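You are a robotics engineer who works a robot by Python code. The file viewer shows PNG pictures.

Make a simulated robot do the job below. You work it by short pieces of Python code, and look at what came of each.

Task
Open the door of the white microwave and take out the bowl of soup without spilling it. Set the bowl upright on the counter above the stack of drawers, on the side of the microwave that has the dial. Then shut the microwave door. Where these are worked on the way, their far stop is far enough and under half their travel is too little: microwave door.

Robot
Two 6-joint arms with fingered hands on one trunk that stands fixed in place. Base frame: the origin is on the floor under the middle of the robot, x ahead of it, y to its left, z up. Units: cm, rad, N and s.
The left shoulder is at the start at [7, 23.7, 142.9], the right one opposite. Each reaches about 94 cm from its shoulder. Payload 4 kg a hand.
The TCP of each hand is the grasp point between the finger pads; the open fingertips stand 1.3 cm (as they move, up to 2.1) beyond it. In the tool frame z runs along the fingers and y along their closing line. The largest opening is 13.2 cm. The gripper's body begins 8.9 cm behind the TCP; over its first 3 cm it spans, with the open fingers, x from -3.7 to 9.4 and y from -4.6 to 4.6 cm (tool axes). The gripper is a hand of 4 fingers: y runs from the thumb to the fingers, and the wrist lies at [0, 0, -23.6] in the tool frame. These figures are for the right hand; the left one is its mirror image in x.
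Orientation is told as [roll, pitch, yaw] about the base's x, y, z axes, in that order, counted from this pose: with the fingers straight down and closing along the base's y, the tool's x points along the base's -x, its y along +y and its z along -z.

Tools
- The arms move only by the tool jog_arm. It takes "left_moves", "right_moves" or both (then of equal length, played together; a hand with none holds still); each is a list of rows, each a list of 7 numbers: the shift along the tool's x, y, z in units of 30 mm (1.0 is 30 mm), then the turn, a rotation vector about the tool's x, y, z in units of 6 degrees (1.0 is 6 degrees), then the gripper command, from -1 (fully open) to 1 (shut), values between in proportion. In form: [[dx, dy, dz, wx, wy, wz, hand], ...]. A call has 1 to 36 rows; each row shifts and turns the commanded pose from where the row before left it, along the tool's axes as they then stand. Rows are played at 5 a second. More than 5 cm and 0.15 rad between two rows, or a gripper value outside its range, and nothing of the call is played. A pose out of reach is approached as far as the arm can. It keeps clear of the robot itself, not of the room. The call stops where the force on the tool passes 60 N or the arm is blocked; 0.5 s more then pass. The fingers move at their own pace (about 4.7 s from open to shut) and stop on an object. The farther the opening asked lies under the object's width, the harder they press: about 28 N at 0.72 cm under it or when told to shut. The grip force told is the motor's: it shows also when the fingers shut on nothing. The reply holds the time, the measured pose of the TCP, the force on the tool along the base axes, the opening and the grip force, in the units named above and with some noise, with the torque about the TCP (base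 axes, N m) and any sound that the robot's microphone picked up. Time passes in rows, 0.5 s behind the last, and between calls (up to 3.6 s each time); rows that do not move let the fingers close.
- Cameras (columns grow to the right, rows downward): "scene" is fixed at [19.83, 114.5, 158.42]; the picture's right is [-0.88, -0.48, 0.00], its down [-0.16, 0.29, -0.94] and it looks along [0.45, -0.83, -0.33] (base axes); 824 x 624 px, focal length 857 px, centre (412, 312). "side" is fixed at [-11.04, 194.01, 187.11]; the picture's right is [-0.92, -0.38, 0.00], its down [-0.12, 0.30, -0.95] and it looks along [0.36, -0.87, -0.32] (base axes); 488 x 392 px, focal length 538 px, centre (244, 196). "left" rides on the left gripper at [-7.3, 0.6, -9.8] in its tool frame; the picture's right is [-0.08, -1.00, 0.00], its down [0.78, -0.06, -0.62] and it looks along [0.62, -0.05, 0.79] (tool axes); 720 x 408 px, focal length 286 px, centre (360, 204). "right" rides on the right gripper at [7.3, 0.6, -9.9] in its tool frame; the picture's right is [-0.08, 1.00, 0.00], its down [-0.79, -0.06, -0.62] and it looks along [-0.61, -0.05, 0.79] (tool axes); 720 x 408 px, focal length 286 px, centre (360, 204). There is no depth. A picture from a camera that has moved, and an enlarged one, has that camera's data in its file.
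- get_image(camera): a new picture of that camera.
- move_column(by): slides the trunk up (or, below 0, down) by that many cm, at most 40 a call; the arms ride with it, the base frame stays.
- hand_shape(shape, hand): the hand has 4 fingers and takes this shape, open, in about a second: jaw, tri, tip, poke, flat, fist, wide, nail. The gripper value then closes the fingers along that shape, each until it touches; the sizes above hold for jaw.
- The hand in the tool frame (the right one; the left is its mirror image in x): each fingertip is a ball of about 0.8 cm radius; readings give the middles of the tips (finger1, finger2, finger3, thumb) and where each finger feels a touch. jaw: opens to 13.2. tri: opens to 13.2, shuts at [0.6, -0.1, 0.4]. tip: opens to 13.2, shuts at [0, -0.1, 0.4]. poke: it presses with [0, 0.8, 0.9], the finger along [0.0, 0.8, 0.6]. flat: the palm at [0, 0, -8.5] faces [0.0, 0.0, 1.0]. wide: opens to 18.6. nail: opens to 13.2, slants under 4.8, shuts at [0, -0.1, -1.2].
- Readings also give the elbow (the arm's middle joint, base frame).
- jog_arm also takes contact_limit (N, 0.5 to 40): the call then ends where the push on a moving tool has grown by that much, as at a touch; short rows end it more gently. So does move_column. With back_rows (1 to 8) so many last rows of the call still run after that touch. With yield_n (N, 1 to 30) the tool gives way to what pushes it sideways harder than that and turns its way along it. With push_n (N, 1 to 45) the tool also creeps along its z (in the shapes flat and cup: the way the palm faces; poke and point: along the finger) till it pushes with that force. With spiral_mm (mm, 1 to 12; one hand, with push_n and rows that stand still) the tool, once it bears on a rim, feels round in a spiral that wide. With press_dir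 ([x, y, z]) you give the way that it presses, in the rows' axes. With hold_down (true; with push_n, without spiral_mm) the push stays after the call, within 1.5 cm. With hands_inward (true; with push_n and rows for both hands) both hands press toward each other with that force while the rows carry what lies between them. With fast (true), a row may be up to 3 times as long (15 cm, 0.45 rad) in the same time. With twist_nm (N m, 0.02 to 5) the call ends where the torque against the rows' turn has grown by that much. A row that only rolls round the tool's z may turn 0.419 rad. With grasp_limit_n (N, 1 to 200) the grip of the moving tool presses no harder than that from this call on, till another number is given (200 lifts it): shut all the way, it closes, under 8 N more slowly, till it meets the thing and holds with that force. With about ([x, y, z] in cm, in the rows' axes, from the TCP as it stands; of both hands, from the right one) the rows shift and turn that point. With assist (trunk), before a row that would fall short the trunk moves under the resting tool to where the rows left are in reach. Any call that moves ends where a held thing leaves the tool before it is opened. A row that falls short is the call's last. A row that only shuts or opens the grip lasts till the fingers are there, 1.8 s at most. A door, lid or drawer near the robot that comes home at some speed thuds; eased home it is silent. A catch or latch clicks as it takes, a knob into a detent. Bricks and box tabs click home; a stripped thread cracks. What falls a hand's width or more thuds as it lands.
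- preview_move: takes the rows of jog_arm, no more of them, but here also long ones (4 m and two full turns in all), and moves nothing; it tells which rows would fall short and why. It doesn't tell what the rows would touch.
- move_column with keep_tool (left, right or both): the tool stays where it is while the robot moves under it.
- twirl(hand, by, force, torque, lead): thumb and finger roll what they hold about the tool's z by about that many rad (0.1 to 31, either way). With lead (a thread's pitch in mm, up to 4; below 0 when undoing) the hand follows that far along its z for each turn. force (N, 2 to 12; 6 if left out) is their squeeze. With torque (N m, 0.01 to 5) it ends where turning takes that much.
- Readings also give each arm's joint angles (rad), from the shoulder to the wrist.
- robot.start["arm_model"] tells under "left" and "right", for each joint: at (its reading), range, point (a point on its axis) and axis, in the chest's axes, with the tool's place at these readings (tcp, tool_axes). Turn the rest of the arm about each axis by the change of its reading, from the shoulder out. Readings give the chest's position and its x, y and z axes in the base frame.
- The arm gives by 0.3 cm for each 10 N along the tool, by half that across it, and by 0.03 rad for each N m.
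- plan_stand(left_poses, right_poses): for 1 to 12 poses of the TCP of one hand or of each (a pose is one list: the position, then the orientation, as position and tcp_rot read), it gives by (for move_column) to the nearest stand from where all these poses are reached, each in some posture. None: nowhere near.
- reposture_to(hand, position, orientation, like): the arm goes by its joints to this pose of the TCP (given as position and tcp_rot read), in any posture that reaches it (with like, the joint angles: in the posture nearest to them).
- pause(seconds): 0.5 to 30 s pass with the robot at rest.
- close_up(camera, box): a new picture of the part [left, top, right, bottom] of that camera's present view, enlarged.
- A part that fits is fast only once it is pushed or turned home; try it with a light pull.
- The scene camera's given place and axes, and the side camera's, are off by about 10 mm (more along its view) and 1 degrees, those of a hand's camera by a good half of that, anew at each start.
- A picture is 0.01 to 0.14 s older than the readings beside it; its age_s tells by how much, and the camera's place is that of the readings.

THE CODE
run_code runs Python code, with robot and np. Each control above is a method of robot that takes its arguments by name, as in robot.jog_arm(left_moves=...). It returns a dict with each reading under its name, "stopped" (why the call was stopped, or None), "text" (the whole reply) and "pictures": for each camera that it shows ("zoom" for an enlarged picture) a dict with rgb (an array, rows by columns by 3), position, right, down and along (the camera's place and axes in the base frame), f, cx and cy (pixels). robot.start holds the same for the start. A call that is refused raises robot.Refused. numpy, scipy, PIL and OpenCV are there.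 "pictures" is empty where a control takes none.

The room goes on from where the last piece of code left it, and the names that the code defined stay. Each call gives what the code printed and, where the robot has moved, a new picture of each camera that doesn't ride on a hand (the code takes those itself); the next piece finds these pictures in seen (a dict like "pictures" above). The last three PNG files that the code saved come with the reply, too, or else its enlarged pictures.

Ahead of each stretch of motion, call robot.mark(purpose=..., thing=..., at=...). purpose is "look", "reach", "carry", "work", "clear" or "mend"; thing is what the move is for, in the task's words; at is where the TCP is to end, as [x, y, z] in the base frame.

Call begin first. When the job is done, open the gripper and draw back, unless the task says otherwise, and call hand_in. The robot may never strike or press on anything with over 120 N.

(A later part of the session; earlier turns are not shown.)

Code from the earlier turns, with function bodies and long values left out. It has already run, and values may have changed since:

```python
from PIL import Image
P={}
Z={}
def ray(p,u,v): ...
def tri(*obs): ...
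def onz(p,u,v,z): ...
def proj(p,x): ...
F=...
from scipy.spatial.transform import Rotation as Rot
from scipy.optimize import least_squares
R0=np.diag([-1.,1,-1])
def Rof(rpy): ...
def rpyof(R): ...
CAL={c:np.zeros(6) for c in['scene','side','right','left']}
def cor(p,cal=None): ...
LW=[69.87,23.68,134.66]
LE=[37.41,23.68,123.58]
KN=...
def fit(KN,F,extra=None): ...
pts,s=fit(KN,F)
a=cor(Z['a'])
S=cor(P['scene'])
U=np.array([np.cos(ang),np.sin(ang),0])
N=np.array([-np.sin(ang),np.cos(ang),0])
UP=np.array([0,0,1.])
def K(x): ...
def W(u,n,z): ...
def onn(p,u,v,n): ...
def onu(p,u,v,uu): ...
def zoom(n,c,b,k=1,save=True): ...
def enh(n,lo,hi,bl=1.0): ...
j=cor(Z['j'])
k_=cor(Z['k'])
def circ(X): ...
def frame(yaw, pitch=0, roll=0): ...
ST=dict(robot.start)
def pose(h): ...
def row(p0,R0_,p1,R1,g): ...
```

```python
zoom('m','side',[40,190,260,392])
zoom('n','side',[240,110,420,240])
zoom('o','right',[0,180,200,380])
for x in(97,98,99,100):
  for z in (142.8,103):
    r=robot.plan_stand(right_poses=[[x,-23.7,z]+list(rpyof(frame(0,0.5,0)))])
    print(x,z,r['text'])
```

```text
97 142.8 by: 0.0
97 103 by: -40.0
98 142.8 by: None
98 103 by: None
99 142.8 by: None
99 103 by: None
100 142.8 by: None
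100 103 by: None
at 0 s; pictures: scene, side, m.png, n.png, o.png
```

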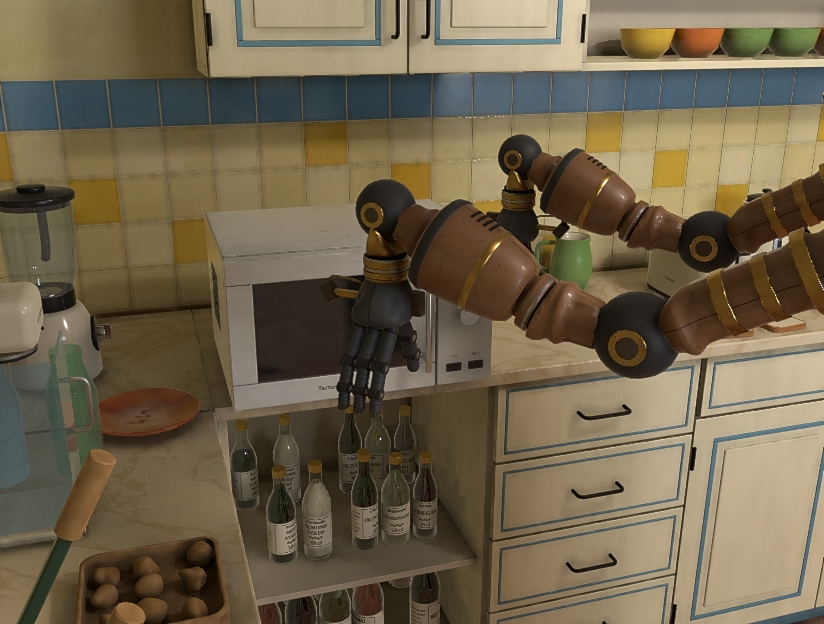

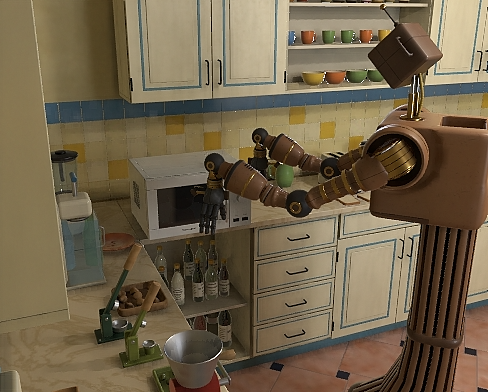

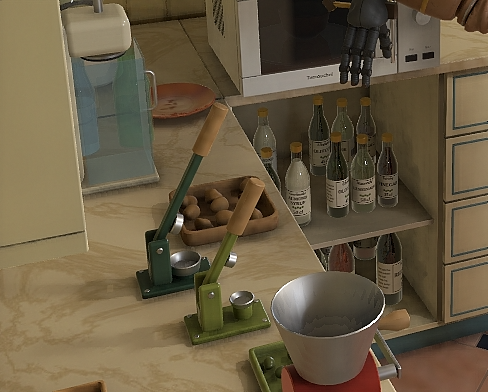

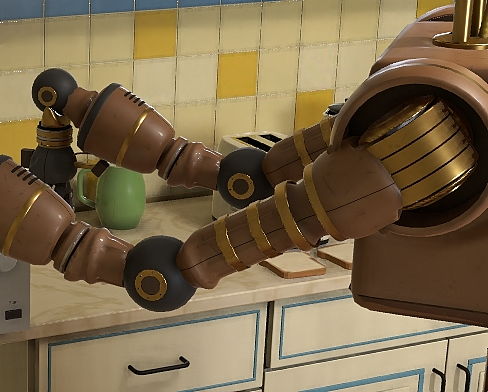

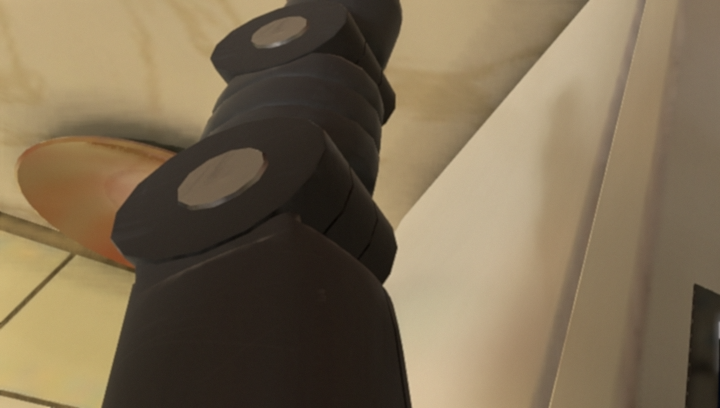

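```python
def onplane(p,u,v,nrm,dd):
    o,d=ray(p,u,v);nrm=np.array(nrm,float);return o+d*(dd-o@nrm)/(d@nrm)
pl=np.array([69.88,23.68,111.05])
def tl(X): return (R0.T@(X-pl)).round(2)
LC=cor(P['left']);dd=cor(Z['d'])
print('finger3 discs',[tl(onplane(j,*uv,[1,0,0],69.88-3.35)) for uv in[(649,490),(631,610)]],'base',tl(onplane(j,668,318,[1,0,0],69.88-2.3)))
print('thumb discs',[tl(onplane(j,*uv,[1,0,0],69.88-1.15)) for uv in[(774,346),(793,425)]],'base',tl(onplane(j,725,275,[1,0,0],69.88)))
print('finger1 discs',[tl(onplane(LC,*uv,[1,0,0],69.88+3.35)) for uv in[(84,186),(125,125)]],'tip',tl(onplane(LC,160,125,[1,0,0],69.88+2.3)),tl(onplane(LC,181,177,[1,0,0],69.88)),tl(onplane(LC,196,217,[1,0,0],69.88-2.3)))
print('thumb discs',[tl(onplane(LC,*uv,[1,0,0],69.88+1.15)) for uv in[(560,274),(548,208)]],'tip',tl(onplane(LC,526,199,[1,0,0],69.88)))
print('box',[tl(onplane(j,*uv,[0,1,0],23.68+1.2)) for uv in[(812,146),(808,252),(760,245)]])
m=cor(Z['m'])
print('lever1',K(tri((S,102,458),(m,220,107))[0]),'base',K(onz(m,160,290,90.7)),'tray',K(onz(m,275,228,90.7)),K(onz(m,190,246,90.7)),K(onz(S,215,537,94)),K(onz(S,80,560,94)))
print('lever2 base',K(onz(m,210,338,90.7)),'tank',K(onz(m,158,182,90.7)))
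AM=robot.start['arm_model']
def fk(h,q,cz=142.79):
    m=AM[h];R=np.eye(3);t=np.zeros(3);pts=[]
    for i in range(7):
        p=np.array(m['point'][i]);pts.append(R@p+t)
        ax=np.array(m['axis'][i])
        if i==2: continue
        Ri=Rot.from_rotvec(ax/np.linalg.norm(ax)*(q[i]-m['at'][i])).as_matrix()
        t=t+R@(p-Ri@p);R=R@Ri
    c=np.array([0.06,0.01,cz])
    return R@np.array(m['tcp'])+t+c,R@np.array(m['tool_axes']).T,np.array(pts)+c
IDX=[0,1,3,4,5,6]
def ik(h,p,R,q0,cz):
    rg=np.array(AM[h]['range'])[IDX]
    def full(x): q=np.zeros(7);q[IDX]=x;return q
    def res(x):
        pp,RR,_=fk(h,full(x),cz);return np.r_[pp-p,20*Rot.from_matrix(RR@R.T).as_rotvec()]
    s=least_squares(res,np.clip(np.array(q0)[IDX],rg[:,0]+1e-4,rg[:,1]-1e-4),bounds=(rg[:,0],rg[:,1]))
    return full(s.x),np.linalg.norm(s.fun)
# radii
for nm,pz,X,r in[('wrist',Z['g'],LW,111),('elbow',Z['h'],LE,136.5),('forearm',Z['a'],[62,23.68,132],118)]:
    print(nm,r*((np.array(X)-S['position'])@S['along'])/pz['f'])
print([onplane(a,*uv,[0,1,0],23.68).round(1) for uv in[(680,72),(565,283),(785,150),(668,338),(610,95),(550,210),(824,190),(770,362)]])
```

```text
finger3 discs [array([ 3.35,  6.04, -4.92]), array([ 3.35,  7.1 , -1.78])] base [ 2.3   3.   -8.72]
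thumb discs [array([ 1.15, -5.67, -4.75]), array([ 1.15, -6.96, -1.74])] base [ 0.   -4.71 -7.13]
finger1 discs [array([-3.35,  5.86, -4.91]), array([-3.35,  6.92, -1.87])] tip [-2.3   7.55  0.52] [0.   7.44 0.46] [2.3  7.44 0.5 ]
thumb discs [array([-1.15, -5.82, -4.79]), array([-1.15, -7.13, -1.7 ])] tip [ 0.   -7.82  0.43]
box [array([  5.81,   1.2 , -13.74]), array([  5.71,   1.2 , -10.66]), array([  4.22,   1.2 , -10.62])]
lever1 [100.88  -6.92 118.98] base [113.18  -3.2   90.7 ] tray [ 91.23 -14.51  90.7 ] [106.24 -14.42  90.7 ] [ 90.32 -29.22  94.  ] [106.67 -29.21  94.  ]
lever2 base [108.39  12.19  90.7 ] tank [107.52 -39.7   90.7 ]
wrist 3.7770259687978616
elbow 4.933653157428864
forearm 5.995880521469025
[array([ 58.9,  23.7, 136.9]), array([ 65.2,  23.7, 125. ]), array([ 53.2,  23.7, 133.6]), array([ 59.2,  23.7, 123. ]), array([ 62.7,  23.7, 135.4]), array([ 66.1,  23.7, 128.9]), array([ 51.1,  23.7, 131.9]), array([ 53.6,  23.7, 122.6])]
at 0 s; pictures: none, as the robot has not moved
```

```python
from scipy.optimize import fsolve
from scipy.spatial.transform import Slerp
def finger(yt,zt=.5,base=(2.9,-9.1)):
    L=[5.15,3.3,2.35]
    def pts_(x):
        a_,t=x;p=[np.array(base)]
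        for l,an in zip(L,[a_,a_-t,a_-1.6*t]): p.append(p[-1]+l*np.array([np.sin(an),np.cos(an)]))
        return np.array(p)
    return pts_(fsolve(lambda x:pts_(x)[-1]-[yt,zt],[.4,.5]))
def gcmd(w): return 1-2*w/13.2
def handsph(h,w):
    s=1 if h=='right' else -1;o=[]
    fp=finger(w/2+.8)
    for x,sg in[(-2.3,1),(0,1),(2.3,1),(0,-1)]:
        for i,r in enumerate([1.15,1.0,.85]):
            for t in(.33,.66,1):
                q=fp[i]*(1-t)+fp[i+1]*t;o.append([x,sg*q[0],q[1],r])
    o+=[[0,0,-11,4.4],[0,0,-14,3.9],[0,0,-17,3.1],[0,0,-20,3],[s*7.9,.6,-10.6,1.9],[s*5.5,.6,-11.3,1],[-s*4.5,0,-11.5,1.6],[-s*4.5,0,-13,1.6]]
    o+=[[x,y,-10,1.7] for x in(-2.3,2.3) for y in(-2.9,2.9)]
    return np.array(o)
def armsph(h,q,cz,w):
    p,R,J=fk(h,q,cz);H=handsph(h,w);o=list(np.c_[H[:,:3]@R.T+p,H[:,3]])
    wr=J[5];el=J[3];fa=(J[4]-wr);fa/=np.linalg.norm(fa)
    o.append(np.r_[wr,3.8]);o.append(np.r_[el,5])
    for t,r in[(5,3.6),(11,6.3),(16,6),(21,4.5),(27,4)]: o.append(np.r_[wr+fa*t,r])
    for t in(.25,.5,.75): o.append(np.r_[el*(1-t)+J[1]*t,5.5])
    return np.array(o)
BOX={'mw':([34.7,-106,91.7],[83.2,-70.8,119.5]),'dial':([37.8,-71,101.5],[42.4,-68,106.3]),'counter':([-200,-135,0],[200,-74.5,90.7]),'counterL':([86.5,-135,0],[150,200,90.7]),'tray':([90,-30,90],[107,-13,96]),'lever':([99,-9,90],[115,-3,121])}
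KM=np.stack([U,N,UP])
def clear(sp,B=None):
    X=sp[:,:3]@KM.T;out={}
    for k,(lo,hi) in (B or BOX).items():
        d=np.maximum(np.array(lo)-X,X-np.array(hi));sd=np.linalg.norm(np.maximum(d,0),axis=1)+np.minimum(d.max(1),0)
        out[k]=float((sd-sp[:,3]).min())
    return out
def ease(n): t=np.arange(1,n+1)/n;return t*t*(3-2*t)
def bez(Ps,t):
    Ps=[np.array(p,float) for p in Ps]
    while len(Ps)>1: Ps=[a_*(1-t)+b_*t for a_,b_ in zip(Ps,Ps[1:])]
    return Ps[0]
def slerp(Ra,Rb,t): return Ra@Rot.from_rotvec(t*Rot.from_matrix(Ra.T@Rb).as_rotvec()).as_matrix()
def seg(p0,Ra,p1,Rb,n,w0,w1,via=[]): return [(bez([p0]+via+[p1],t),slerp(Ra,Rb,t),w0+(w1-w0)*t) for t in ease(n)]
def rows(p0,Ra,path):
    o=[]
    for p,R,w in path: o.append([float(v) for v in row(p0,Ra,p,R,np.clip(gcmd(w),-1,1))]);p0,Ra=np.array(p),R
    return o
def check(h,path,q,cz,B=None,every=3):
    for i,(p,R,w) in enumerate(path):
        q,e=ik(h,p,R,q,cz);cl=clear(armsph(h,q,cz,w),B);k=min(cl,key=cl.get)
        if i%every==0 or i==len(path)-1 or e>.05: print(i,np.round(p,1),q[IDX].round(2),'err %.2f'%e,k,'%.1f'%cl[k],'elbow',fk(h,q,cz)[2][3].round(0))
    return q
HINGE=np.array([83.0,-72.5]);BAR=np.array([48.55,-66.7])
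def barat(th):
    t=-np.radians(th);v=BAR-HINGE;v=np.array([v[0]*np.cos(t)-v[1]*np.sin(t),v[0]*np.sin(t)+v[1]*np.cos(t)])+HINGE
    return W(v[0],v[1],105.3)
RL=frame(-33);pre=barat(0)-9*RL[:,2]
pathL=seg(*pose('left'),pre,RL,24,13.2,5,via=[[68,8,106]])
RRs=frame(0,0,90)
pathR=seg(*pose('right'),[64,-24,106],RRs,24,13.2,5,via=[[63,-24,110]])
qL=check('left',pathL,ST['left_joint angles'],142.79);qR=check('right',pathR,ST['right_joint angles'],142.79)
for cz in(130,117,104):
    qL=check('left',pathL[-1:],qL,cz);qR=check('right',pathR[-1:],qR,cz)
arc=[]
for th in range(0,91,5):
    R=frame(np.interp(th,[0,50,70,90],[-33,-58,-56,-38]));arc.append((barat(th)+1.1*R[:,2],R,0.3))
check('left',arc,qL,104,every=2)
print(robot.preview_move(left_moves=rows(*pose('left'),pathL),right_moves=rows(*pose('right'),pathR))['text'])
```

```text
0 [ 69.8  23.6 111. ] [ 0.91 -0.    1.09  0.   -1.99  1.57] err 0.00 tray 21.6 elbow [ 37.  24. 123.]
3 [ 69.6  21.4 110.4] [ 0.82 -0.03  1.24  0.02 -1.94  1.56] err 0.00 tray 22.6 elbow [ 35.  23. 121.]
6 [ 69.4  17.3 109.2] [ 0.66 -0.09  1.45  0.02 -1.8   1.53] err 0.00 tray 25.2 elbow [ 31.  20. 117.]
9 [ 69.6  11.9 107.9] [ 0.48 -0.19  1.61  0.02 -1.53  1.44] err 0.00 dial 25.2 elbow [ 26.  17. 113.]
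12 [ 70.2   6.  106.8] [ 0.32 -0.28  1.65  0.09 -1.16  1.27] err 0.00 dial 20.3 elbow [ 21.  14. 111.]
15 [ 71.4   0.3 106. ] [ 0.24 -0.34  1.54  0.3  -0.77  0.98] err 0.00 dial 15.6 elbow [ 18.  12. 111.]
18 [ 72.7  -4.4 105.5] [ 0.26 -0.36  1.34  0.78 -0.5   0.47] err 0.00 dial 11.4 elbow [ 19.  11. 111.]
21 [ 73.7  -7.3 105.3] [ 0.32 -0.35  1.14  1.35 -0.43 -0.13] err 0.00 dial 8.7 elbow [ 21.  11. 112.]
23 [ 73.9  -7.9 105.3] [ 0.34 -0.35  1.09  1.49 -0.43 -0.28] err 0.00 dial 8.2 elbow [ 21.  11. 112.]
0 [ 69.8 -23.7 111.2] [ 0.92  0.    1.08  0.01 -1.99 -1.56] err 0.00 mw 1.4 elbow [ 37. -24. 123.]
3 [ 68.9 -23.8 111. ] [ 0.82  0.04  1.25  0.13 -1.98 -1.46] err 0.00 mw 2.5 elbow [ 35. -25. 121.]
6 [ 67.4 -23.8 110.6] [ 0.65  0.13  1.52  0.35 -1.88 -1.23] err 0.00 mw 5.4 elbow [ 31. -28. 116.]
9 [ 65.8 -23.9 109.9] [ 0.41  0.24  1.76  0.55 -1.59 -0.96] err 0.00 mw 6.3 elbow [ 24. -32. 112.]
12 [ 64.6 -24.  109. ] [ 0.16  0.3   1.91  0.61 -1.15 -0.71] err 0.00 mw 6.4 elbow [ 16. -34. 110.]
15 [ 64.  -24.  107.9] [-0.02  0.24  1.93  0.52 -0.71 -0.54] err 0.00 mw 7.5 elbow [  9. -32. 108.]
18 [ 63.9 -24.  106.9] [-0.1   0.11  1.86  0.4  -0.34 -0.41] err 0.00 mw 8.6 elbow [  7. -28. 107.]
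21 [ 64.  -24.  106.2] [-0.11  0.03  1.77  0.19 -0.11 -0.18] err 0.00 mw 9.2 elbow [  6. -25. 107.]
23 [ 64. -24. 106.] [-0.11  0.01  1.75 -0.02 -0.07  0.03] err 0.00 mw 9.3 elbow [  6. -24. 107.]
0 [ 73.9  -7.9 105.3] [ 0.35 -0.4   1.43  0.88 -0.6   0.37] err 1.29 dial 8.6 elbow [ 21.  10. 100.]
0 [ 64. -24. 106.] [-0.05  0.02  2.07 -0.   -0.45  0.02] err 0.00 mw 9.3 elbow [  8. -24.  94.]
0 [ 73.9  -7.9 105.3] [ 0.51 -0.4   1.59  0.64 -0.84  0.73] err 3.03 dial 9.3 elbow [26. 10. 90.]
0 [ 64. -24. 106.] [ 0.16  0.02  2.27  0.   -0.86  0.02] err 0.00 mw 9.3 elbow [ 16. -24.  82.]
0 [ 73.9  -7.9 105.3] [ 0.76 -0.4   1.64  0.47 -1.05  1.01] err 3.54 dial 9.5 elbow [32. 10. 82.]
0 [ 64. -24. 106.] [ 0.51  0.02  2.33  0.01 -1.27  0.02] err 0.00 mw 9.3 elbow [ 27. -24.  74.]
0 [ 82.4 -13.4 105.3] [ 0.99 -0.4   1.16  0.51 -0.76  0.96] err 3.08 mw 1.7 elbow [36. 10. 89.]
1 [ 80.7 -10.9 105.3] [ 0.91 -0.4   1.31  0.48 -0.85  0.98] err 1.87 mw 4.7 elbow [35. 10. 86.]
2 [ 79.3  -8.3 105.3] [ 0.85 -0.4   1.45  0.46 -0.92  1.  ] err 0.42 mw 7.5 elbow [34. 10. 85.]
4 [ 77.1  -2.6 105.3] [ 0.81 -0.27  1.58  0.64 -1.05  1.  ] err 0.00 mw 13.1 elbow [34. 14. 82.]
6 [ 75.9   3.3 105.3] [ 0.81 -0.07  1.6   0.9  -1.11  0.99] err 0.00 mw 18.1 elbow [35. 21. 82.]
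8 [ 75.8   9.3 105.3] [ 0.85  0.11  1.53  1.19 -1.15  0.92] err 0.00 mw 22.3 elbow [36. 28. 83.]
10 [ 76.7  15.3 105.3] [ 0.91  0.26  1.36  1.44 -1.21  0.77] err 0.00 counterL 17.3 elbow [36. 33. 85.]
12 [ 78.8  21.  105.3] [ 0.98  0.34  1.2   1.54 -1.23  0.67] err 0.00 tray 13.4 elbow [37. 36. 88.]
14 [ 81.8  26.3 105.3] [ 1.11  0.39  0.92  1.6  -1.28  0.51] err 0.00 tray 9.2 elbow [38. 37. 92.]
16 [ 85.8  31.1 105.3] [ 1.19  0.4   0.75  1.55 -1.17  0.44] err 0.00 tray 6.4 elbow [39. 38. 95.]
18 [ 90.6  35.2 105.3] [ 1.4   0.39  0.36  1.52 -1.05  0.23] err 0.00 tray 3.8 elbow [ 40.  37. 102.]
left hand would fall short: row 11, 12, 13, 14, 15, 16, 17, 18, 19, 20, 21, 22, 23 (row 11: the arm would meet the robot's body; short by 1.0 cm and 0.052 rad; the last pose is in reach with the trunk moved by -70.0 cm; with assist the robot looks for a place from which the rows are in reach)
left fingertips at the last pose, as now bent (base frame): [[78.4, -2.0, 107.6], [78.4, -2.0, 105.3], [78.4, -2.0, 103.0], [70.2, -14.6, 105.3]]
right fingertips at the last pose, as now bent (base frame): [[64.5, -21.6, 113.3], [64.5, -23.9, 113.3], [64.5, -26.2, 113.3], [64.4, -23.9, 98.4]]
at 0 s; pictures: scene, side
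```

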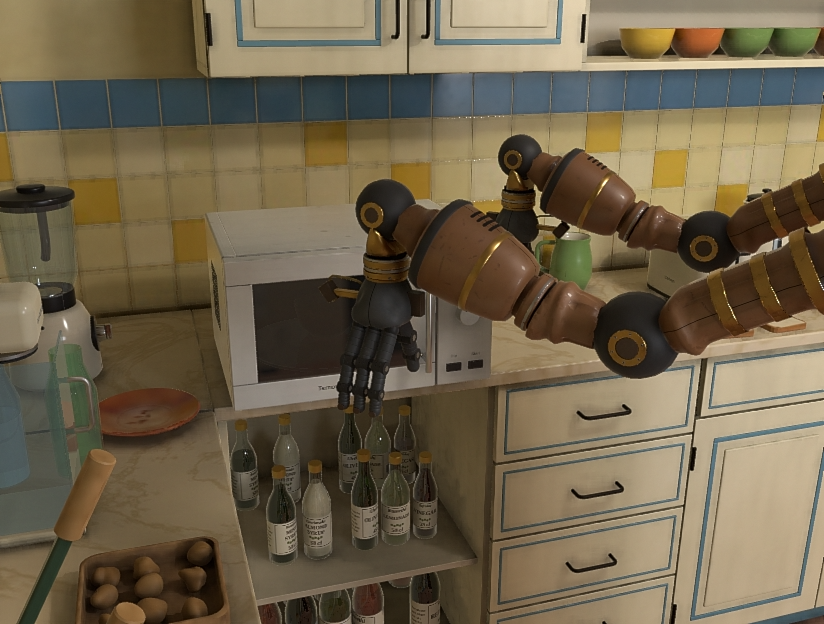

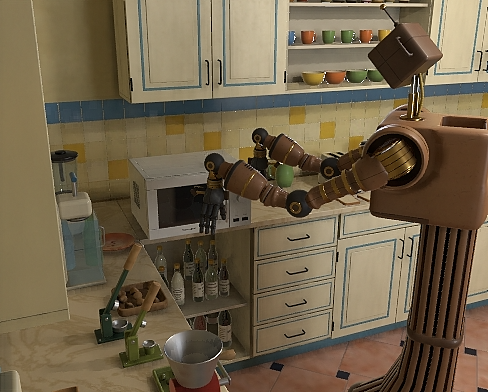

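```python
def pv(h,path,dz=0,p0=None):
    pp=[(np.array(p)+[0,0,dz],R,w) for p,R,w in path]
    return robot.preview_move(**{h+'_moves':rows(*pose(h),pp)})['text'].split('\n')[0]
for yaw in(-55,-62,-68):
    RL=frame(yaw);pre=barat(0)-8*RL[:,2];gr=barat(0)+1.1*RL[:,2]
    pathL=seg(*pose('left'),pre,RL,24,13.2,5,via=[[72,10,106]])
    print(yaw,pv('left',pathL))
    print('  ',pv('left',pathL+[(pre+[0,0,dz],RL,5) for dz in(10,20,30,39)]+[(gr+[0,0,39],RL,5)]))
    qL=check('left',pathL,ST['left_joint angles'],142.79,every=6)
    for cz in(130,117,104): qL=check('left',pathL[-1:],qL,cz)
    check('left',[(gr,RL,5)],qL,104)
```

```text
-55 every row is in reach
   every row is in reach
0 [ 69.9  23.6 111. ] [ 0.91  0.    1.08  0.01 -1.99  1.57] err 0.00 tray 21.5 elbow [ 37.  24. 123.]
6 [ 70.9  18.  109.2] [ 0.71 -0.03  1.36  0.15 -1.78  1.49] err 0.00 counterL 23.8 elbow [ 33.  22. 118.]
12 [ 73.1   7.5 106.8] [ 0.47 -0.1   1.46  0.48 -1.21  1.13] err 0.00 dial 21.4 elbow [ 26.  20. 112.]
18 [ 75.8  -2.7 105.5] [ 0.51 -0.15  1.02  1.24 -0.81  0.2 ] err 0.00 dial 12.7 elbow [ 27.  18. 113.]
23 [ 76.9  -6.3 105.3] [ 0.67 -0.16  0.63  1.67 -0.85 -0.35] err 0.00 dial 9.3 elbow [ 32.  18. 117.]
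0 [ 76.9  -6.3 105.3] [ 0.6  -0.2   1.13  1.27 -0.89  0.21] err 0.00 dial 9.3 elbow [ 29.  17. 103.]
0 [ 76.9  -6.3 105.3] [ 0.69 -0.23  1.35  1.02 -0.99  0.59] err 0.00 dial 9.3 elbow [32. 15. 92.]
0 [ 76.9  -6.3 105.3] [ 0.89 -0.24  1.41  0.88 -1.1   0.86] err 0.00 dial 9.3 elbow [36. 15. 85.]
0 [ 82.1 -13.7 105.3] [ 1.07 -0.33  1.02  0.9  -0.9   0.71] err 0.00 mw 1.1 elbow [38. 12. 91.]
-62 left hand would fall short: row 23 (row 23: the arm is stretched; short by 0.4 cm and 0.017 rad; the last pose is in reach with the trunk moved by -15.0 cm; with assist the robot looks for a place from which the rows are in reach)
   left hand would fall short: row 23, 24 (row 23: the arm is stretched; short by 0.4 cm and 0.017 rad; another posture of the arm reaches the last pose; with assist the robot looks for a place from which the rows are in reach)
0 [ 69.9  23.6 111. ] [ 0.91  0.    1.08  0.01 -1.99  1.57] err 0.00 tray 21.5 elbow [ 37.  24. 123.]
6 [ 70.9  18.  109.2] [ 0.72 -0.02  1.34  0.18 -1.79  1.47] err 0.00 counterL 23.7 elbow [ 33.  23. 118.]
12 [ 73.4   7.6 106.8] [ 0.5  -0.06  1.4   0.58 -1.24  1.07] err 0.00 dial 21.8 elbow [ 27.  22. 113.]
18 [ 76.5  -2.3 105.5] [ 0.62 -0.11  0.86  1.35 -0.92  0.09] err 0.00 mw 12.7 elbow [ 30.  20. 116.]
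22 [ 77.7  -5.6 105.3] [ 0.92 -0.12  0.18  1.79 -1.   -0.55] err 0.33 mw 9.8 elbow [ 37.  19. 124.]
23 [ 77.7  -5.8 105.3] [ 0.92 -0.12  0.18  1.8  -1.   -0.55] err 0.49 mw 9.7 elbow [ 37.  19. 124.]
0 [ 77.7  -5.8 105.3] [ 0.71 -0.15  0.95  1.4  -1.    0.11] err 0.00 mw 9.5 elbow [ 33.  18. 105.]
0 [ 77.7  -5.8 105.3] [ 0.79 -0.17  1.2   1.2  -1.07  0.48] err 0.00 mw 9.5 elbow [34. 18. 94.]
0 [ 77.7  -5.8 105.3] [ 0.97 -0.17  1.26  1.08 -1.14  0.74] err 0.00 mw 9.5 elbow [38. 17. 87.]
0 [ 82.  -13.8 105.3] [ 1.15 -0.28  0.88  1.09 -0.97  0.58] err 0.00 mw 0.8 elbow [40. 14. 93.]
-68 left hand would fall short: row 21, 22, 23 (row 21: the arm is stretched; short by 0.8 cm and 0.052 rad; the last pose is in reach with the trunk moved by -10.0 cm; with assist the robot looks for a place from which the rows are in reach)
   left hand would fall short: row 21, 22, 23, 24, 25 (row 21: the arm is stretched; short by 0.8 cm and 0.052 rad; another posture of the arm reaches the last pose; with assist the robot looks for a place from which the rows are in reach)
0 [ 69.9  23.6 111. ] [ 0.91  0.    1.08  0.01 -1.99  1.57] err 0.00 tray 21.5 elbow [ 37.  24. 123.]
6 [ 70.9  18.  109.2] [ 0.73 -0.01  1.33  0.21 -1.79  1.46] err 0.00 counterL 23.6 elbow [ 33.  23. 118.]
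12 [ 73.6   7.8 106.8] [ 0.54 -0.03  1.34  0.66 -1.26  1.02] err 0.00 dial 22.1 elbow [ 28.  22. 114.]
18 [ 77.1  -2.  105.5] [ 0.74 -0.08  0.65  1.44 -1.01 -0.02] err 0.00 mw 12.1 elbow [ 33.  21. 118.]
20 [ 77.9  -4.1 105.4] [ 0.95 -0.09  0.18  1.69 -1.05 -0.43] err 0.75 mw 10.5 elbow [ 38.  20. 125.]
21 [ 78.2  -4.8 105.3] [ 0.95 -0.1   0.18  1.71 -1.05 -0.46] err 1.49 mw 10.2 elbow [ 38.  20. 125.]
22 [ 78.4  -5.3 105.3] [ 0.95 -0.11  0.18  1.72 -1.04 -0.48] err 1.96 mw 10.0 elbow [ 38.  20. 125.]
23 [ 78.5  -5.4 105.3] [ 0.95 -0.11  0.18  1.72 -1.04 -0.49] err 2.13 mw 10.0 elbow [ 38.  20. 125.]
0 [ 78.5  -5.4 105.3] [ 0.84 -0.11  0.72  1.5  -1.1  -0.01] err 0.00 mw 8.9 elbow [ 36.  20. 109.]
0 [ 78.5  -5.4 105.3] [ 0.88 -0.13  1.02  1.32 -1.14  0.37] err 0.00 mw 8.9 elbow [36. 19. 97.]
0 [ 78.5  -5.4 105.3] [ 1.05 -0.13  1.09  1.23 -1.19  0.63] err 0.00 mw 8.9 elbow [39. 19. 89.]
0 [ 81.9 -13.9 105.3] [ 1.24 -0.25  0.7   1.25 -1.03  0.44] err 0.00 mw 0.5 elbow [41. 15. 96.]
at 0 s; pictures: scene, side
```

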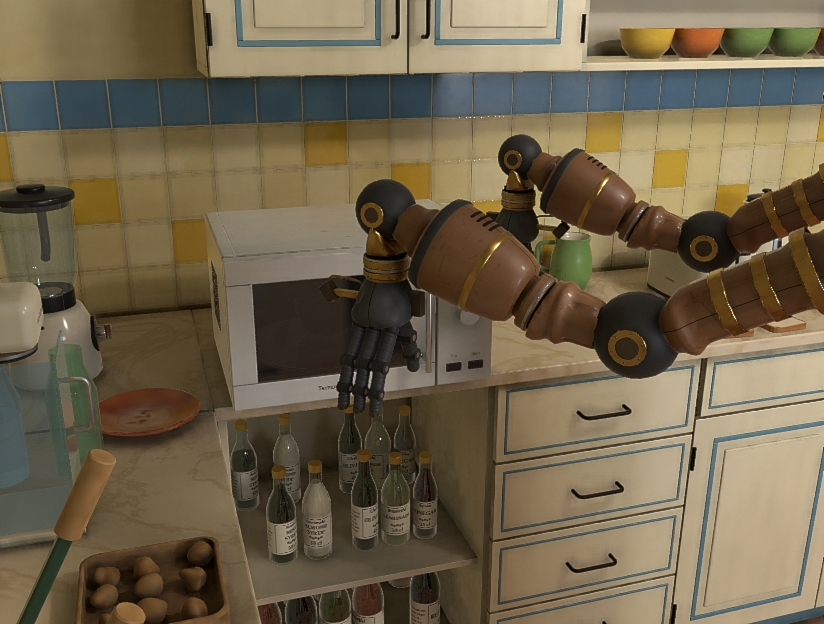

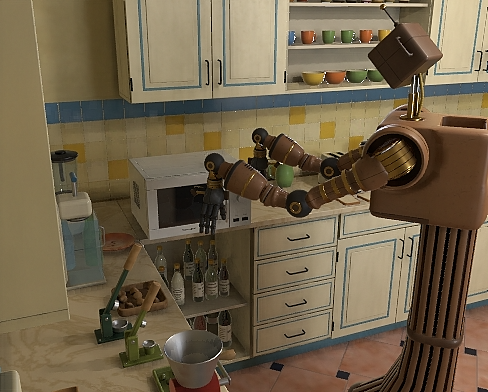

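```python
def show(r,hs=('left','right')):
    print('t',r.get('time_s'),'stopped',r['stopped'],'chest',r.get('chest position'))
    for h in hs: print(h,{k[len(h)+1:]:v for k,v in r.items() if k.startswith(h+'_')})
    print({k:v for k,v in r.items() if not k.startswith(('left_','right_')) and k not in('text','pictures','time_s','stopped','chest position')})
def upd(r): ST.update({k:v for k,v in r.items() if k!='pictures'});return r
def go(left=None,right=None,**kw):
    a={}
    if left: a['left_moves']=rows(*pose('left'),left)
    if right: a['right_moves']=rows(*pose('right'),right)
    r=upd(robot.jog_arm(**a,**kw));show(r,[h for h,x in(('left',left),('right',right)) if x]);return r
def snap(n,c,save=True):
    p=robot.get_image(camera=c)['pictures'][c];p['cam']=c;Z[n]=p;p['avg']=p['rgb'].astype(float)
    if save: Image.fromarray(p['rgb']).save(n+'.png')
    return p
RL=frame(-55);pre=barat(0)-8*RL[:,2]
pathL=seg(*pose('left'),pre,RL,22,13.2,5.5,via=[[72,10,106]])
RRs=frame(0,12,90)
pathR=seg(*pose('right'),[64,-24,105],RRs,22,13.2,5.5,via=[[63,-24,110]])
print(np.abs(np.linalg.norm(np.array(rows(*pose('right'),pathR))[:,3:6],axis=1)).max()*np.radians(6))
t=robot.preview_move(left_moves=rows(*pose('left'),pathL+[(pre+[0,0,38],RL,5)]),right_moves=rows(*pose('right'),pathR+[([64,-24,143],RRs,5)]))['text'];print(t)
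if t.startswith('every'):
    robot.mark(purpose='reach',thing='microwave door handle',at=[float(v) for v in pre])
    r=go(pathL,pathR)
    if not r['stopped']:
        r=upd(robot.move_column(by=-38,keep_tool='both'));show(r)
    snap('l1','left');snap('r1','right')
```

```text
0.1345369463988968
every row is in reach
left fingertips at the last pose, as now bent (base frame): [[83.3, -2.5, 145.6], [83.3, -2.5, 143.3], [83.3, -2.5, 141.0], [71.0, -11.0, 143.3]]
right fingertips at the last pose, as now bent (base frame): [[66.0, -21.6, 150.0], [66.0, -23.9, 150.0], [66.0, -26.2, 150.1], [62.8, -23.9, 135.5]]
t 5.0 stopped None chest [0.05, 0.02, 142.79]
left {'position': [77.02, -6.28, 105.21], 'tcp_rot': [-0.534, -1.565, -0.422], 'force': [0.9, 0.0, 0.4], 'ft_torque': [0.02, 0.0, 0.02], 'grip_width': 5.47, 'gripper_force': 0.0, 'shape': 'jaw', 'fingertips': [[-2.27, 3.5, 0.47], [-0.06, 3.5, 0.48], [2.26, 3.46, 0.48], [0.04, -3.59, 0.29]], 'joint angles': [0.668, -0.166, 0.0, 0.634, 1.669, -0.845, -0.344], 'elbow': [31.53, 17.81, 117.05]}
right {'position': [64.06, -23.93, 104.82], 'tcp_rot': [1.358, 0.002, -1.571], 'force': [0.2, 0.6, 0.4], 'ft_torque': [0.02, -0.01, -0.01], 'grip_width': 5.45, 'gripper_force': 0.0, 'shape': 'jaw', 'fingertips': [[2.28, 3.55, 0.52], [-0.01, 3.52, 0.49], [-2.3, 3.44, 0.42], [0.01, -3.68, 0.41]], 'joint angles': [-0.096, 0.009, 0.0, 1.841, 0.003, -0.386, 0.007], 'elbow': [6.47, -24.18, 106.5]}
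{"left joints allow a turn about the tool's z of": [2.618, -3.316], "right joints allow a turn about the tool's z of": [2.967, -2.967], 'trunk travel left (down, up)': [-91.2, 2.8], 'chest axes': [[1.0, 0.0, -0.0003], [0.0, 1.0, 0.0], [0.0003, 0.0, 1.0]]}
t 11.1 stopped None chest [-0.05, 0.06, 105.07]
left {'position': [77.05, -6.24, 105.24], 'tcp_rot': [-0.479, -1.564, -0.476], 'force': [-0.4, -0.2, -0.1], 'ft_torque': [0.01, 0.0, -0.05], 'grip_width': 5.46, 'gripper_force': 0.1, 'shape': 'jaw', 'fingertips': [[-2.27, 3.5, 0.47], [-0.06, 3.5, 0.48], [2.26, 3.46, 0.48], [0.04, -3.59, 0.29]], 'joint angles': [0.874, -0.244, 0.0, 1.415, 0.88, -1.093, 0.846], 'elbow': [35.86, 14.94, 85.24]}
right {'position': [64.01, -23.97, 104.99], 'tcp_rot': [1.358, 0.0, -1.573], 'force': [-0.8, 0.4, 0.2], 'ft_torque': [-0.03, 0.0, 0.03], 'grip_width': 5.45, 'gripper_force': 0.1, 'shape': 'jaw', 'fingertips': [[2.28, 3.55, 0.52], [-0.01, 3.52, 0.49], [-2.3, 3.44, 0.42], [0.01, -3.68, 0.41]], 'joint angles': [0.607, 0.017, 0.0, 2.304, 0.012, -1.55, 0.012], 'elbow': [30.05, -24.46, 77.43]}
{'trunk travel left (down, up)': [-53.2, 40.8], 'chest axes': [[1.0, 0.0, -0.0006], [0.0, 1.0, 0.0], [0.0006, 0.0, 1.0]]}
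at 11 s; pictures: scene, side, l1.png, r1.png
```

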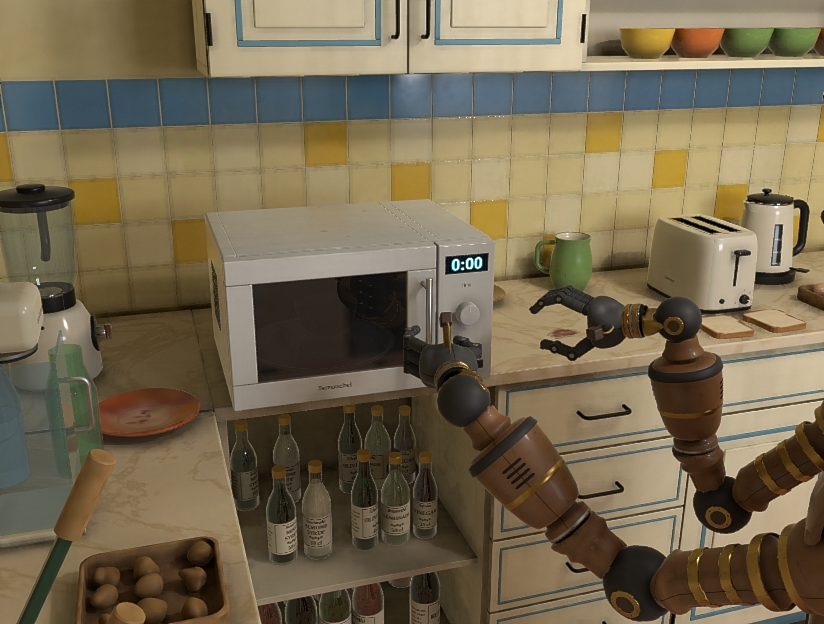

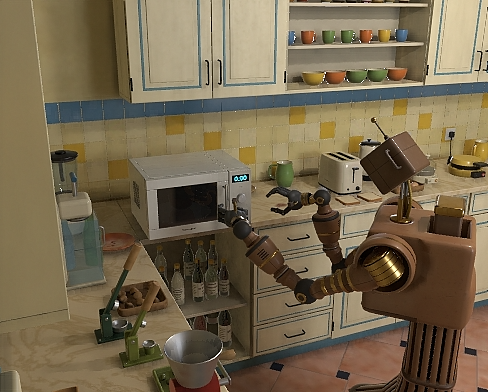

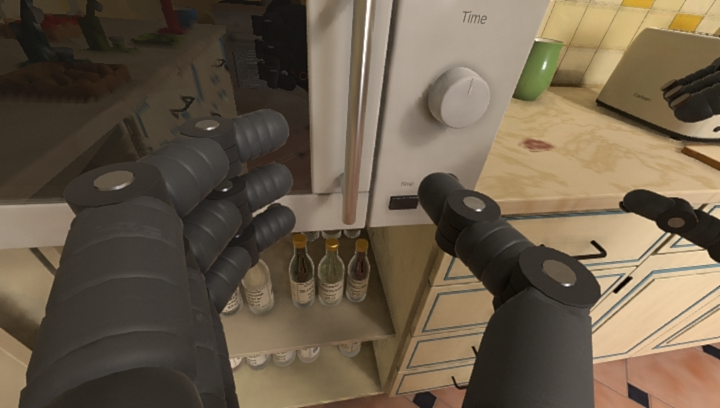

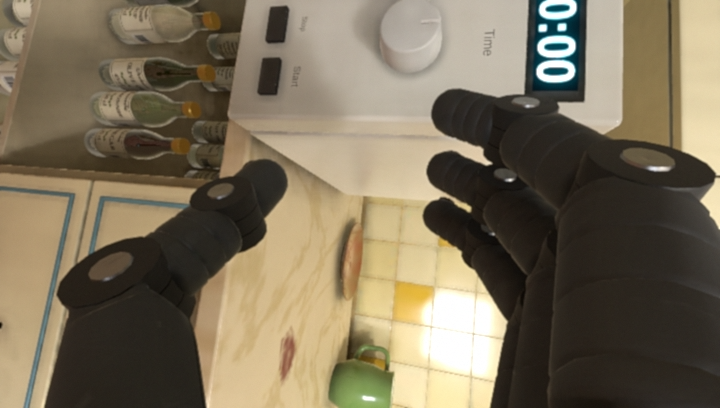

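```python
ST1=dict(ST)
zoom('p','scene',[380,220,520,350],2)
zoom('q','scene',[245,265,425,395],4,False);enh('q',20,75)
zoom('s','side',[300,130,488,260],2)
l1,r1=Z['l1'],Z['r1']
for k in pts: print(k,proj(cor(l1),pts[k]),proj(cor(r1),pts[k]))
def tips(h,st):
    return np.array(st[h+'_fingertips'])@Rof(st[h+'_tcp_rot']).T+st[h+'_position']
print([proj(cor(l1),t) for t in tips('left',ST)]);print([proj(cor(r1),t) for t in tips('right',ST)])
```

```text
start [447.08  205.791] [266.19   79.799]
stop [406.432 207.69 ] [273.421  27.016]
cornerBR [463.625 225.576] [225.834 120.154]
handle_bot [350.929 227.446] [274.34  -97.087]
standoff_base [346.413 183.168] [319.339 -45.93 ]
door_BR [366.896 231.082] [245.434  -7.562]
[array([268.709, 142.071]), array([274.787, 188.524]), array([280.669, 227.688]), array([435.183, 203.03 ])]
[array([448.623, 123.632]), array([441.474, 178.23 ]), array([434.921, 221.815]), array([266.005, 189.799])]
at 11 s; pictures: p.png, q.png, s.png
```

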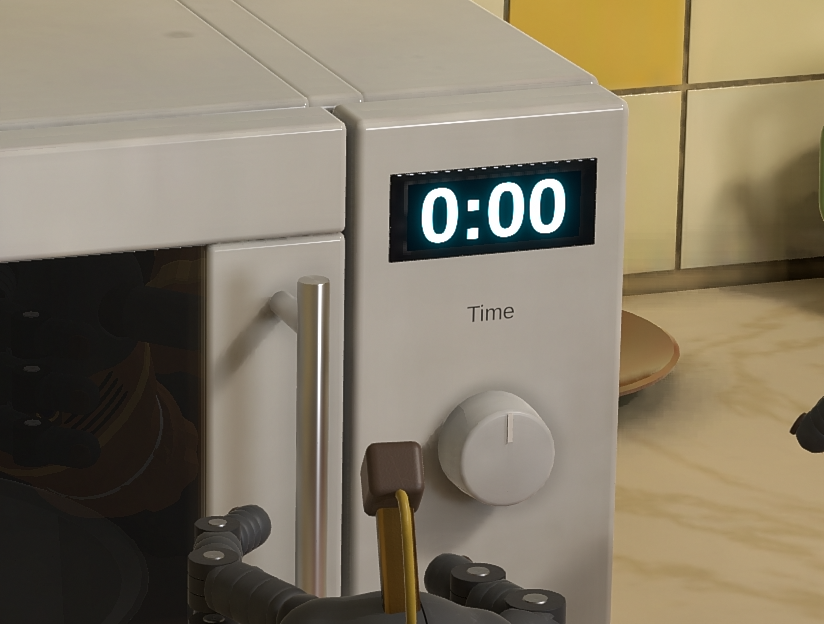

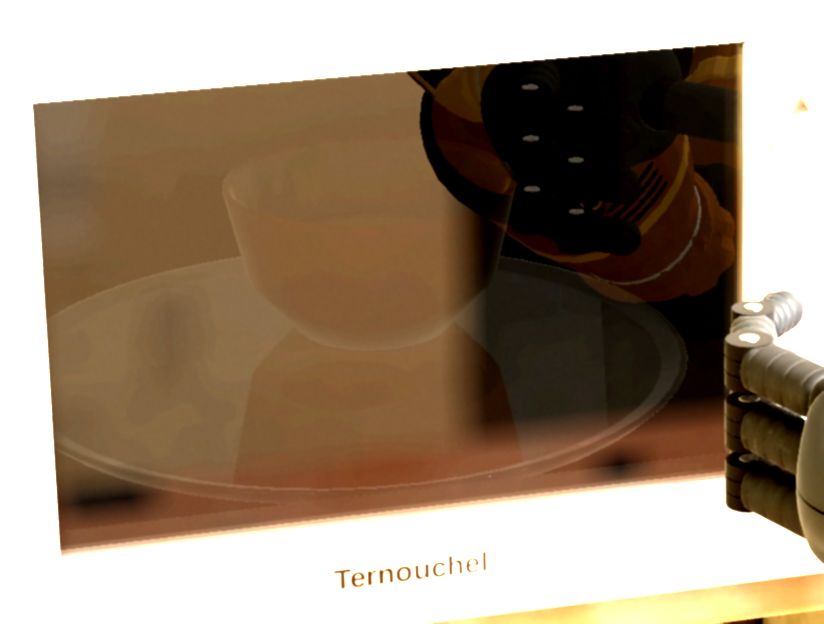

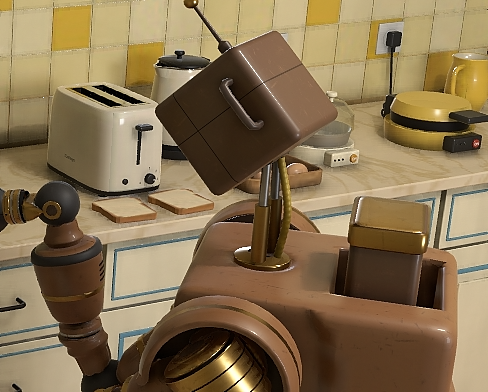

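```python
F['start'].append((r1,268,76));F['stop']+= [(r1,276,23),(l1,403.5,204)]
F['handle_bot'].append((l1,349,221));F['door_BR'].append((l1,365,225));F['cornerBR'].append((r1,228,118))
F['dial']=[(Z['p'],509,458),(l1,465,103),(r1,412,26)]
F['time']=[(Z['p'],491,313),(l1,474,18),(r1,489,42),(P['right'],402,307)]
F['stain']=[(P['scene'],564,333),(l1,537,145),(r1,288,354)]
F['dispBR']=[(Z['p'],594,244),(r1,526,100),(P['right'],341,320)]
tl_,tr_=tips('left',ST),tips('right',ST)
KN+=[(l1,265,133,tl_[0],3),(l1,272,183,tl_[1],3),(l1,278,221,tl_[2],3),(l1,439,194,tl_[3],3),(r1,455,113,tr_[0],3),(r1,447,171,tr_[1],3),(r1,441,216,tr_[2],3),(r1,265,181,tr_[3],3)]
for h,uv,uv2 in[('left',(463,399),(638,583)),('right',(677,319),(722,506))]:
    J=fk(h,ST[h+'_joint angles'],105.07)[2]+[-.11,.05,0]
    p,R=pose(h);print(J[5],p-23.6*R[:,2])
    KN+=[(P['scene'],*uv,p-23.6*R[:,2],1.5),(P['scene'],*uv2,J[3],2)]
pts,s=fit(KN,F)
print(CAL);print(s.fun.round(1))
for k in pts: print(k,K(pts[k]))
q_=cor(Z['q'])
for z in(95,96,97):
    c0,r0,e0=circ([K(onz(q_,*uv,z)) for uv in[(240,257),(140,277),(55,315),(60,443),(150,475),(280,490),(420,483),(550,456),(650,412),(687,355),(640,296),(540,263)]]);print(z,c0,r0,e0,W(*c0,z))
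for z in(102,103,104,105):
    c0,r0,e0=circ([K(onz(q_,*uv,z)) for uv in[(222,186),(250,157),(330,141),(260,212),(350,223),(430,219),(514,182)]]);print(z,c0,r0,e0,W(*c0,z))
pp=cor(Z['p']);print([K(onz(pp,*uv,119.5)) for uv in[(307,105),(362,100),(597,83),(335,108)]],K(onn(pp,314,280,-66.7)))
```

```text
[ 63.16   13.042 105.485] [ 63.419  13.025 105.382]
[ 40.751 -23.88  109.997] [ 40.942 -23.919 109.974]
{'scene': array([ 0.689,  1.278, -1.547,  0.002,  0.023,  0.006]), 'side': array([-0.039, -0.228, -0.655, -0.003,  0.007,  0.002]), 'right': array([ 0.19 ,  0.458,  1.38 ,  0.004, -0.006, -0.009]), 'left': array([-0.033,  0.304,  0.213, -0.001,  0.006,  0.004])}
[ 0.9  1.6 -1.1  0.1  1.5  0.4 -0.  -0.3 -0.5 -0.2  0.4  0.2  0.4  1.   1.8  0.5 -0.7 -1.1 -0.1  0.7  0.3 -0.1  0.8  0.4 -0.1  0.6  0.3  1.   0.1
  0.1  0.4  0.1 -0.3  1.  -0.3  0.3 -0.  -0.2  2.9 -0.5 -0.3 -0.2 -0.3 -0.4 -0.4 -0.7  0.1  0.4 -0.4 -0.5 -0.1 -0.3  0.3 -0.5  0.3 -0.3  0.2 -0.1
 -0.  -0.6  0.1  0.3 -1.3  0.5  0.4 -0.3  0.2 -0.  -0.3  0.5 -0.3  0.4 -0.2  1.1  1.7  0.2  0.7 -0.3  0.9 -0.8 -0.   0.2  0.1 -0.3 -0.2 -0.2  0.5
  0.3  0.   0.3  0.4  0.1 -0.   0.2  0.2  0.4  0.3 -0.6 -0.6 -0.2 -0.4 -0.9  0.   0.   0.2 -0.3  0.3  0.3  0.1  0.5 -0.2 -0.2  0.2  0.2 -0.1 -0.1
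 -0.  -0.2 -0.2 -0.7 -0.2 -0.7 -0.5  0.4  0.   0.5 -0.2 -0.7  0.4  0.1 -1.1 -0.3 -0.  -0.1  0.3  0.  -0.4  0.2  0.3  0.2 -0.4  0.3  0.1 -0.1  0.
  0.2  0.2 -0.3 -0.7  0.6  0.8  0.2]
start [ 37.85 -70.81  94.97]
stop [ 42.28 -70.77  94.97]
cornerBR [ 34.66 -71.25  91.57]
handle_bot [ 48.49 -67.17  96.13]
standoff_base [ 48.49 -70.95  98.05]
door_BR [ 45.92 -71.24  91.61]
dial [ 40.02 -68.92 105.75]
time [ 40.09 -70.97 110.88]
stain [  8.35 -92.05  90.34]
dispBR [ 35.91 -70.96 113.29]
95 [ 63.28 -92.06] 15.0 0.1 [109.842 -20.351  95.   ]
96 [ 63.78 -89.49] 14.76 0.1 [108.378 -18.18   96.   ]
97 [ 64.29 -86.93] 14.52 0.09 [106.929 -16.009  97.   ]
102 [ 61.3  -95.85] 6.34 0.21 [111.122 -24.431 102.   ]
103 [ 61.9  -92.89] 6.23 0.21 [109.453 -21.913 103.   ]
104 [ 62.5  -89.94] 6.12 0.2 [107.791 -19.403 104.   ]
105 [ 63.1  -86.98] 6.0 0.2 [106.123 -16.886 105.   ]
[array([ 47.43, -71.33, 119.5 ]), array([ 45.25, -71.44, 119.5 ]), array([ 35.89, -71.26, 119.5 ]), array([ 46.58, -70.61, 119.5 ])] [ 48.68 -66.7  114.19]
at 11 s; pictures: none, as the robot has not moved
```

```python
BAR=np.array([48.5,-67.1]);HINGE=np.array([82.7,-72.6])
BOX['mw']=([34.7,-106,91.6],[83.2,-71.1,119.5])
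gr=barat(0)+1.1*RL[:,2]
path=seg(*pose('left'),gr,RL,9,5.5,2.6)+[(gr,RL,0)]
robot.mark(purpose='reach',thing='microwave door handle',at=[float(v) for v in gr])
r=go(left=path)
snap('l2','left');zoom('t','scene',[380,260,520,390])
```

```text
t 14.7 stopped None chest [-0.06, 0.04, 105.08]
left {'position': [82.28, -14.29, 105.26], 'tcp_rot': [2.393, -1.564, 2.926], 'force': [0.9, -1.7, 0.3], 'ft_torque': [0.0, -0.03, -0.01], 'grip_width': 0.0, 'gripper_force': 28.0, 'shape': 'jaw', 'fingertips': [[-2.34, 0.29, 0.48], [0.01, 0.82, 0.62], [2.26, 0.28, 0.34], [-0.07, -0.52, 0.29]], 'touch': [[-2.25, 0.61, -0.67], None, [2.3, 0.61, -0.75], None], 'joint angles': [1.063, -0.33, 0.0, 0.998, 0.925, -0.883, 0.668], 'elbow': [38.26, 12.15, 91.26]}
{"left joints allow a turn about the tool's z of": [3.665, -2.269], 'trunk travel left (down, up)': [-53.2, 40.8], 'chest axes': [[1.0, 0.0, -0.0005], [0.0, 1.0, 0.0002], [0.0005, -0.0002, 1.0]]}
at 15 s; pictures: scene, side, l2.png, t.png
```

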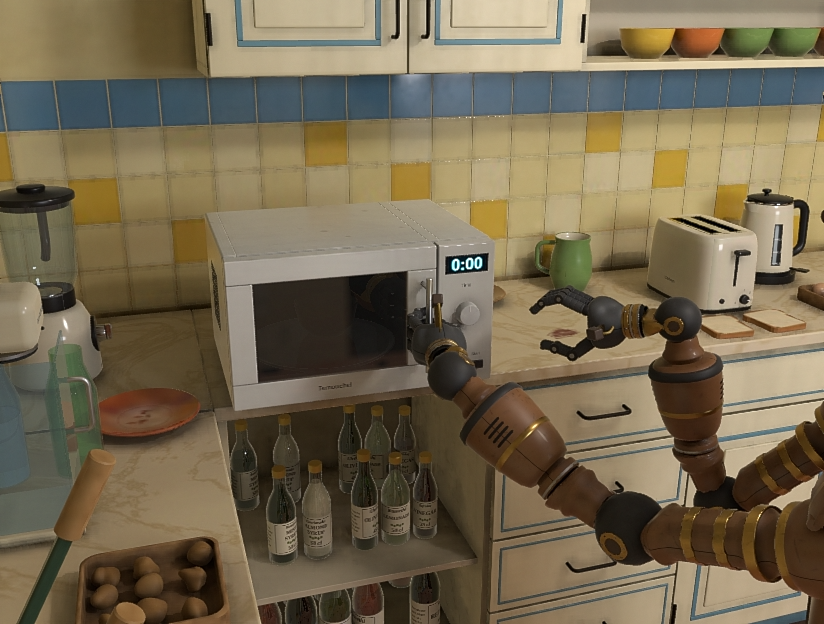

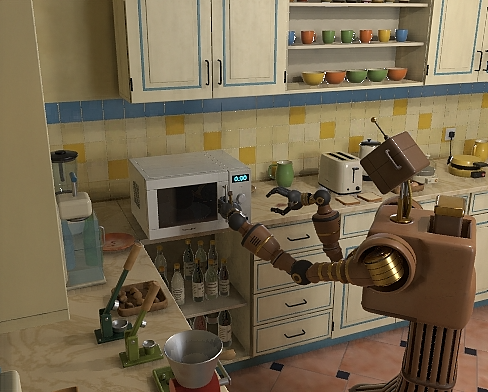

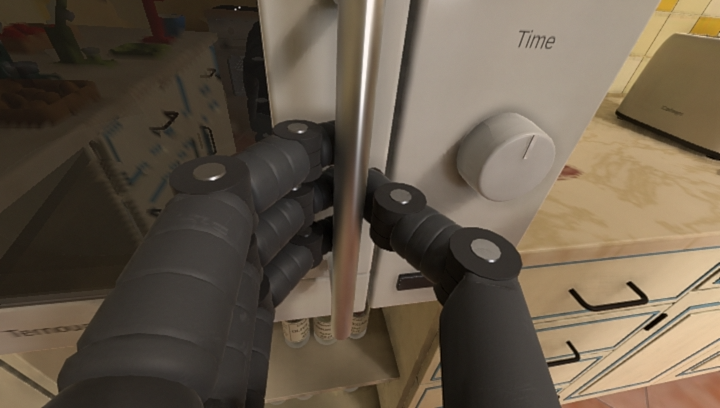

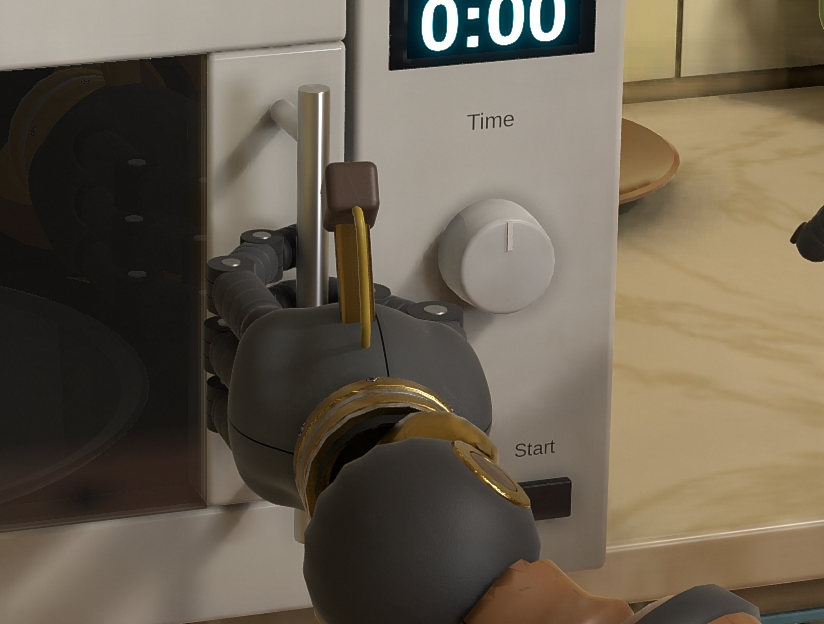

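```python
def yawat(th): return float(np.interp(th,[0,25,45,60,70,80,90],[-55,-60,-63,-62,-58,-50,-38]))
def arcpath(t0,t1,n,w=0,off=1.1):
    o=[]
    for t in ease(n):
        th=t0+(t1-t0)*t;R=frame(yawat(th));o.append((barat(th)+off*R[:,2],R,w))
    return o
path=arcpath(0,45,26)
t=pv('left',path);print(t)
if t.startswith('every'):
    robot.mark(purpose='work',thing='microwave door',at=[float(v) for v in path[-1][0]])
    r=go(left=path)
    snap('l3','left');zoom('u','scene',[190,200,500,440])
```

```text
every row is in reach
t 20.4 stopped None chest [-0.07, 0.06, 105.08]
left {'position': [76.02, 11.93, 105.32], 'tcp_rot': [-0.476, -1.569, -0.621], 'force': [0.1, 0.9, -0.7], 'ft_torque': [-0.01, 0.0, -0.01], 'grip_width': 0.0, 'gripper_force': 28.2, 'shape': 'jaw', 'fingertips': [[-2.31, 0.26, 0.54], [-0.01, 0.93, 0.75], [2.27, 0.22, 0.52], [-0.07, -0.52, 0.29]], 'joint angles': [0.922, 0.195, 0.0, 1.328, 1.452, -1.253, 0.726], 'elbow': [36.97, 30.65, 86.65]}
{"left joints allow a turn about the tool's z of": [3.665, -2.269], 'trunk travel left (down, up)': [-53.2, 40.8], 'chest axes': [[1.0, 0.0, -0.0003], [0.0, 1.0, 0.0], [0.0003, 0.0, 1.0]]}
at 21 s; pictures: scene, side, l3.png, u.png
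```

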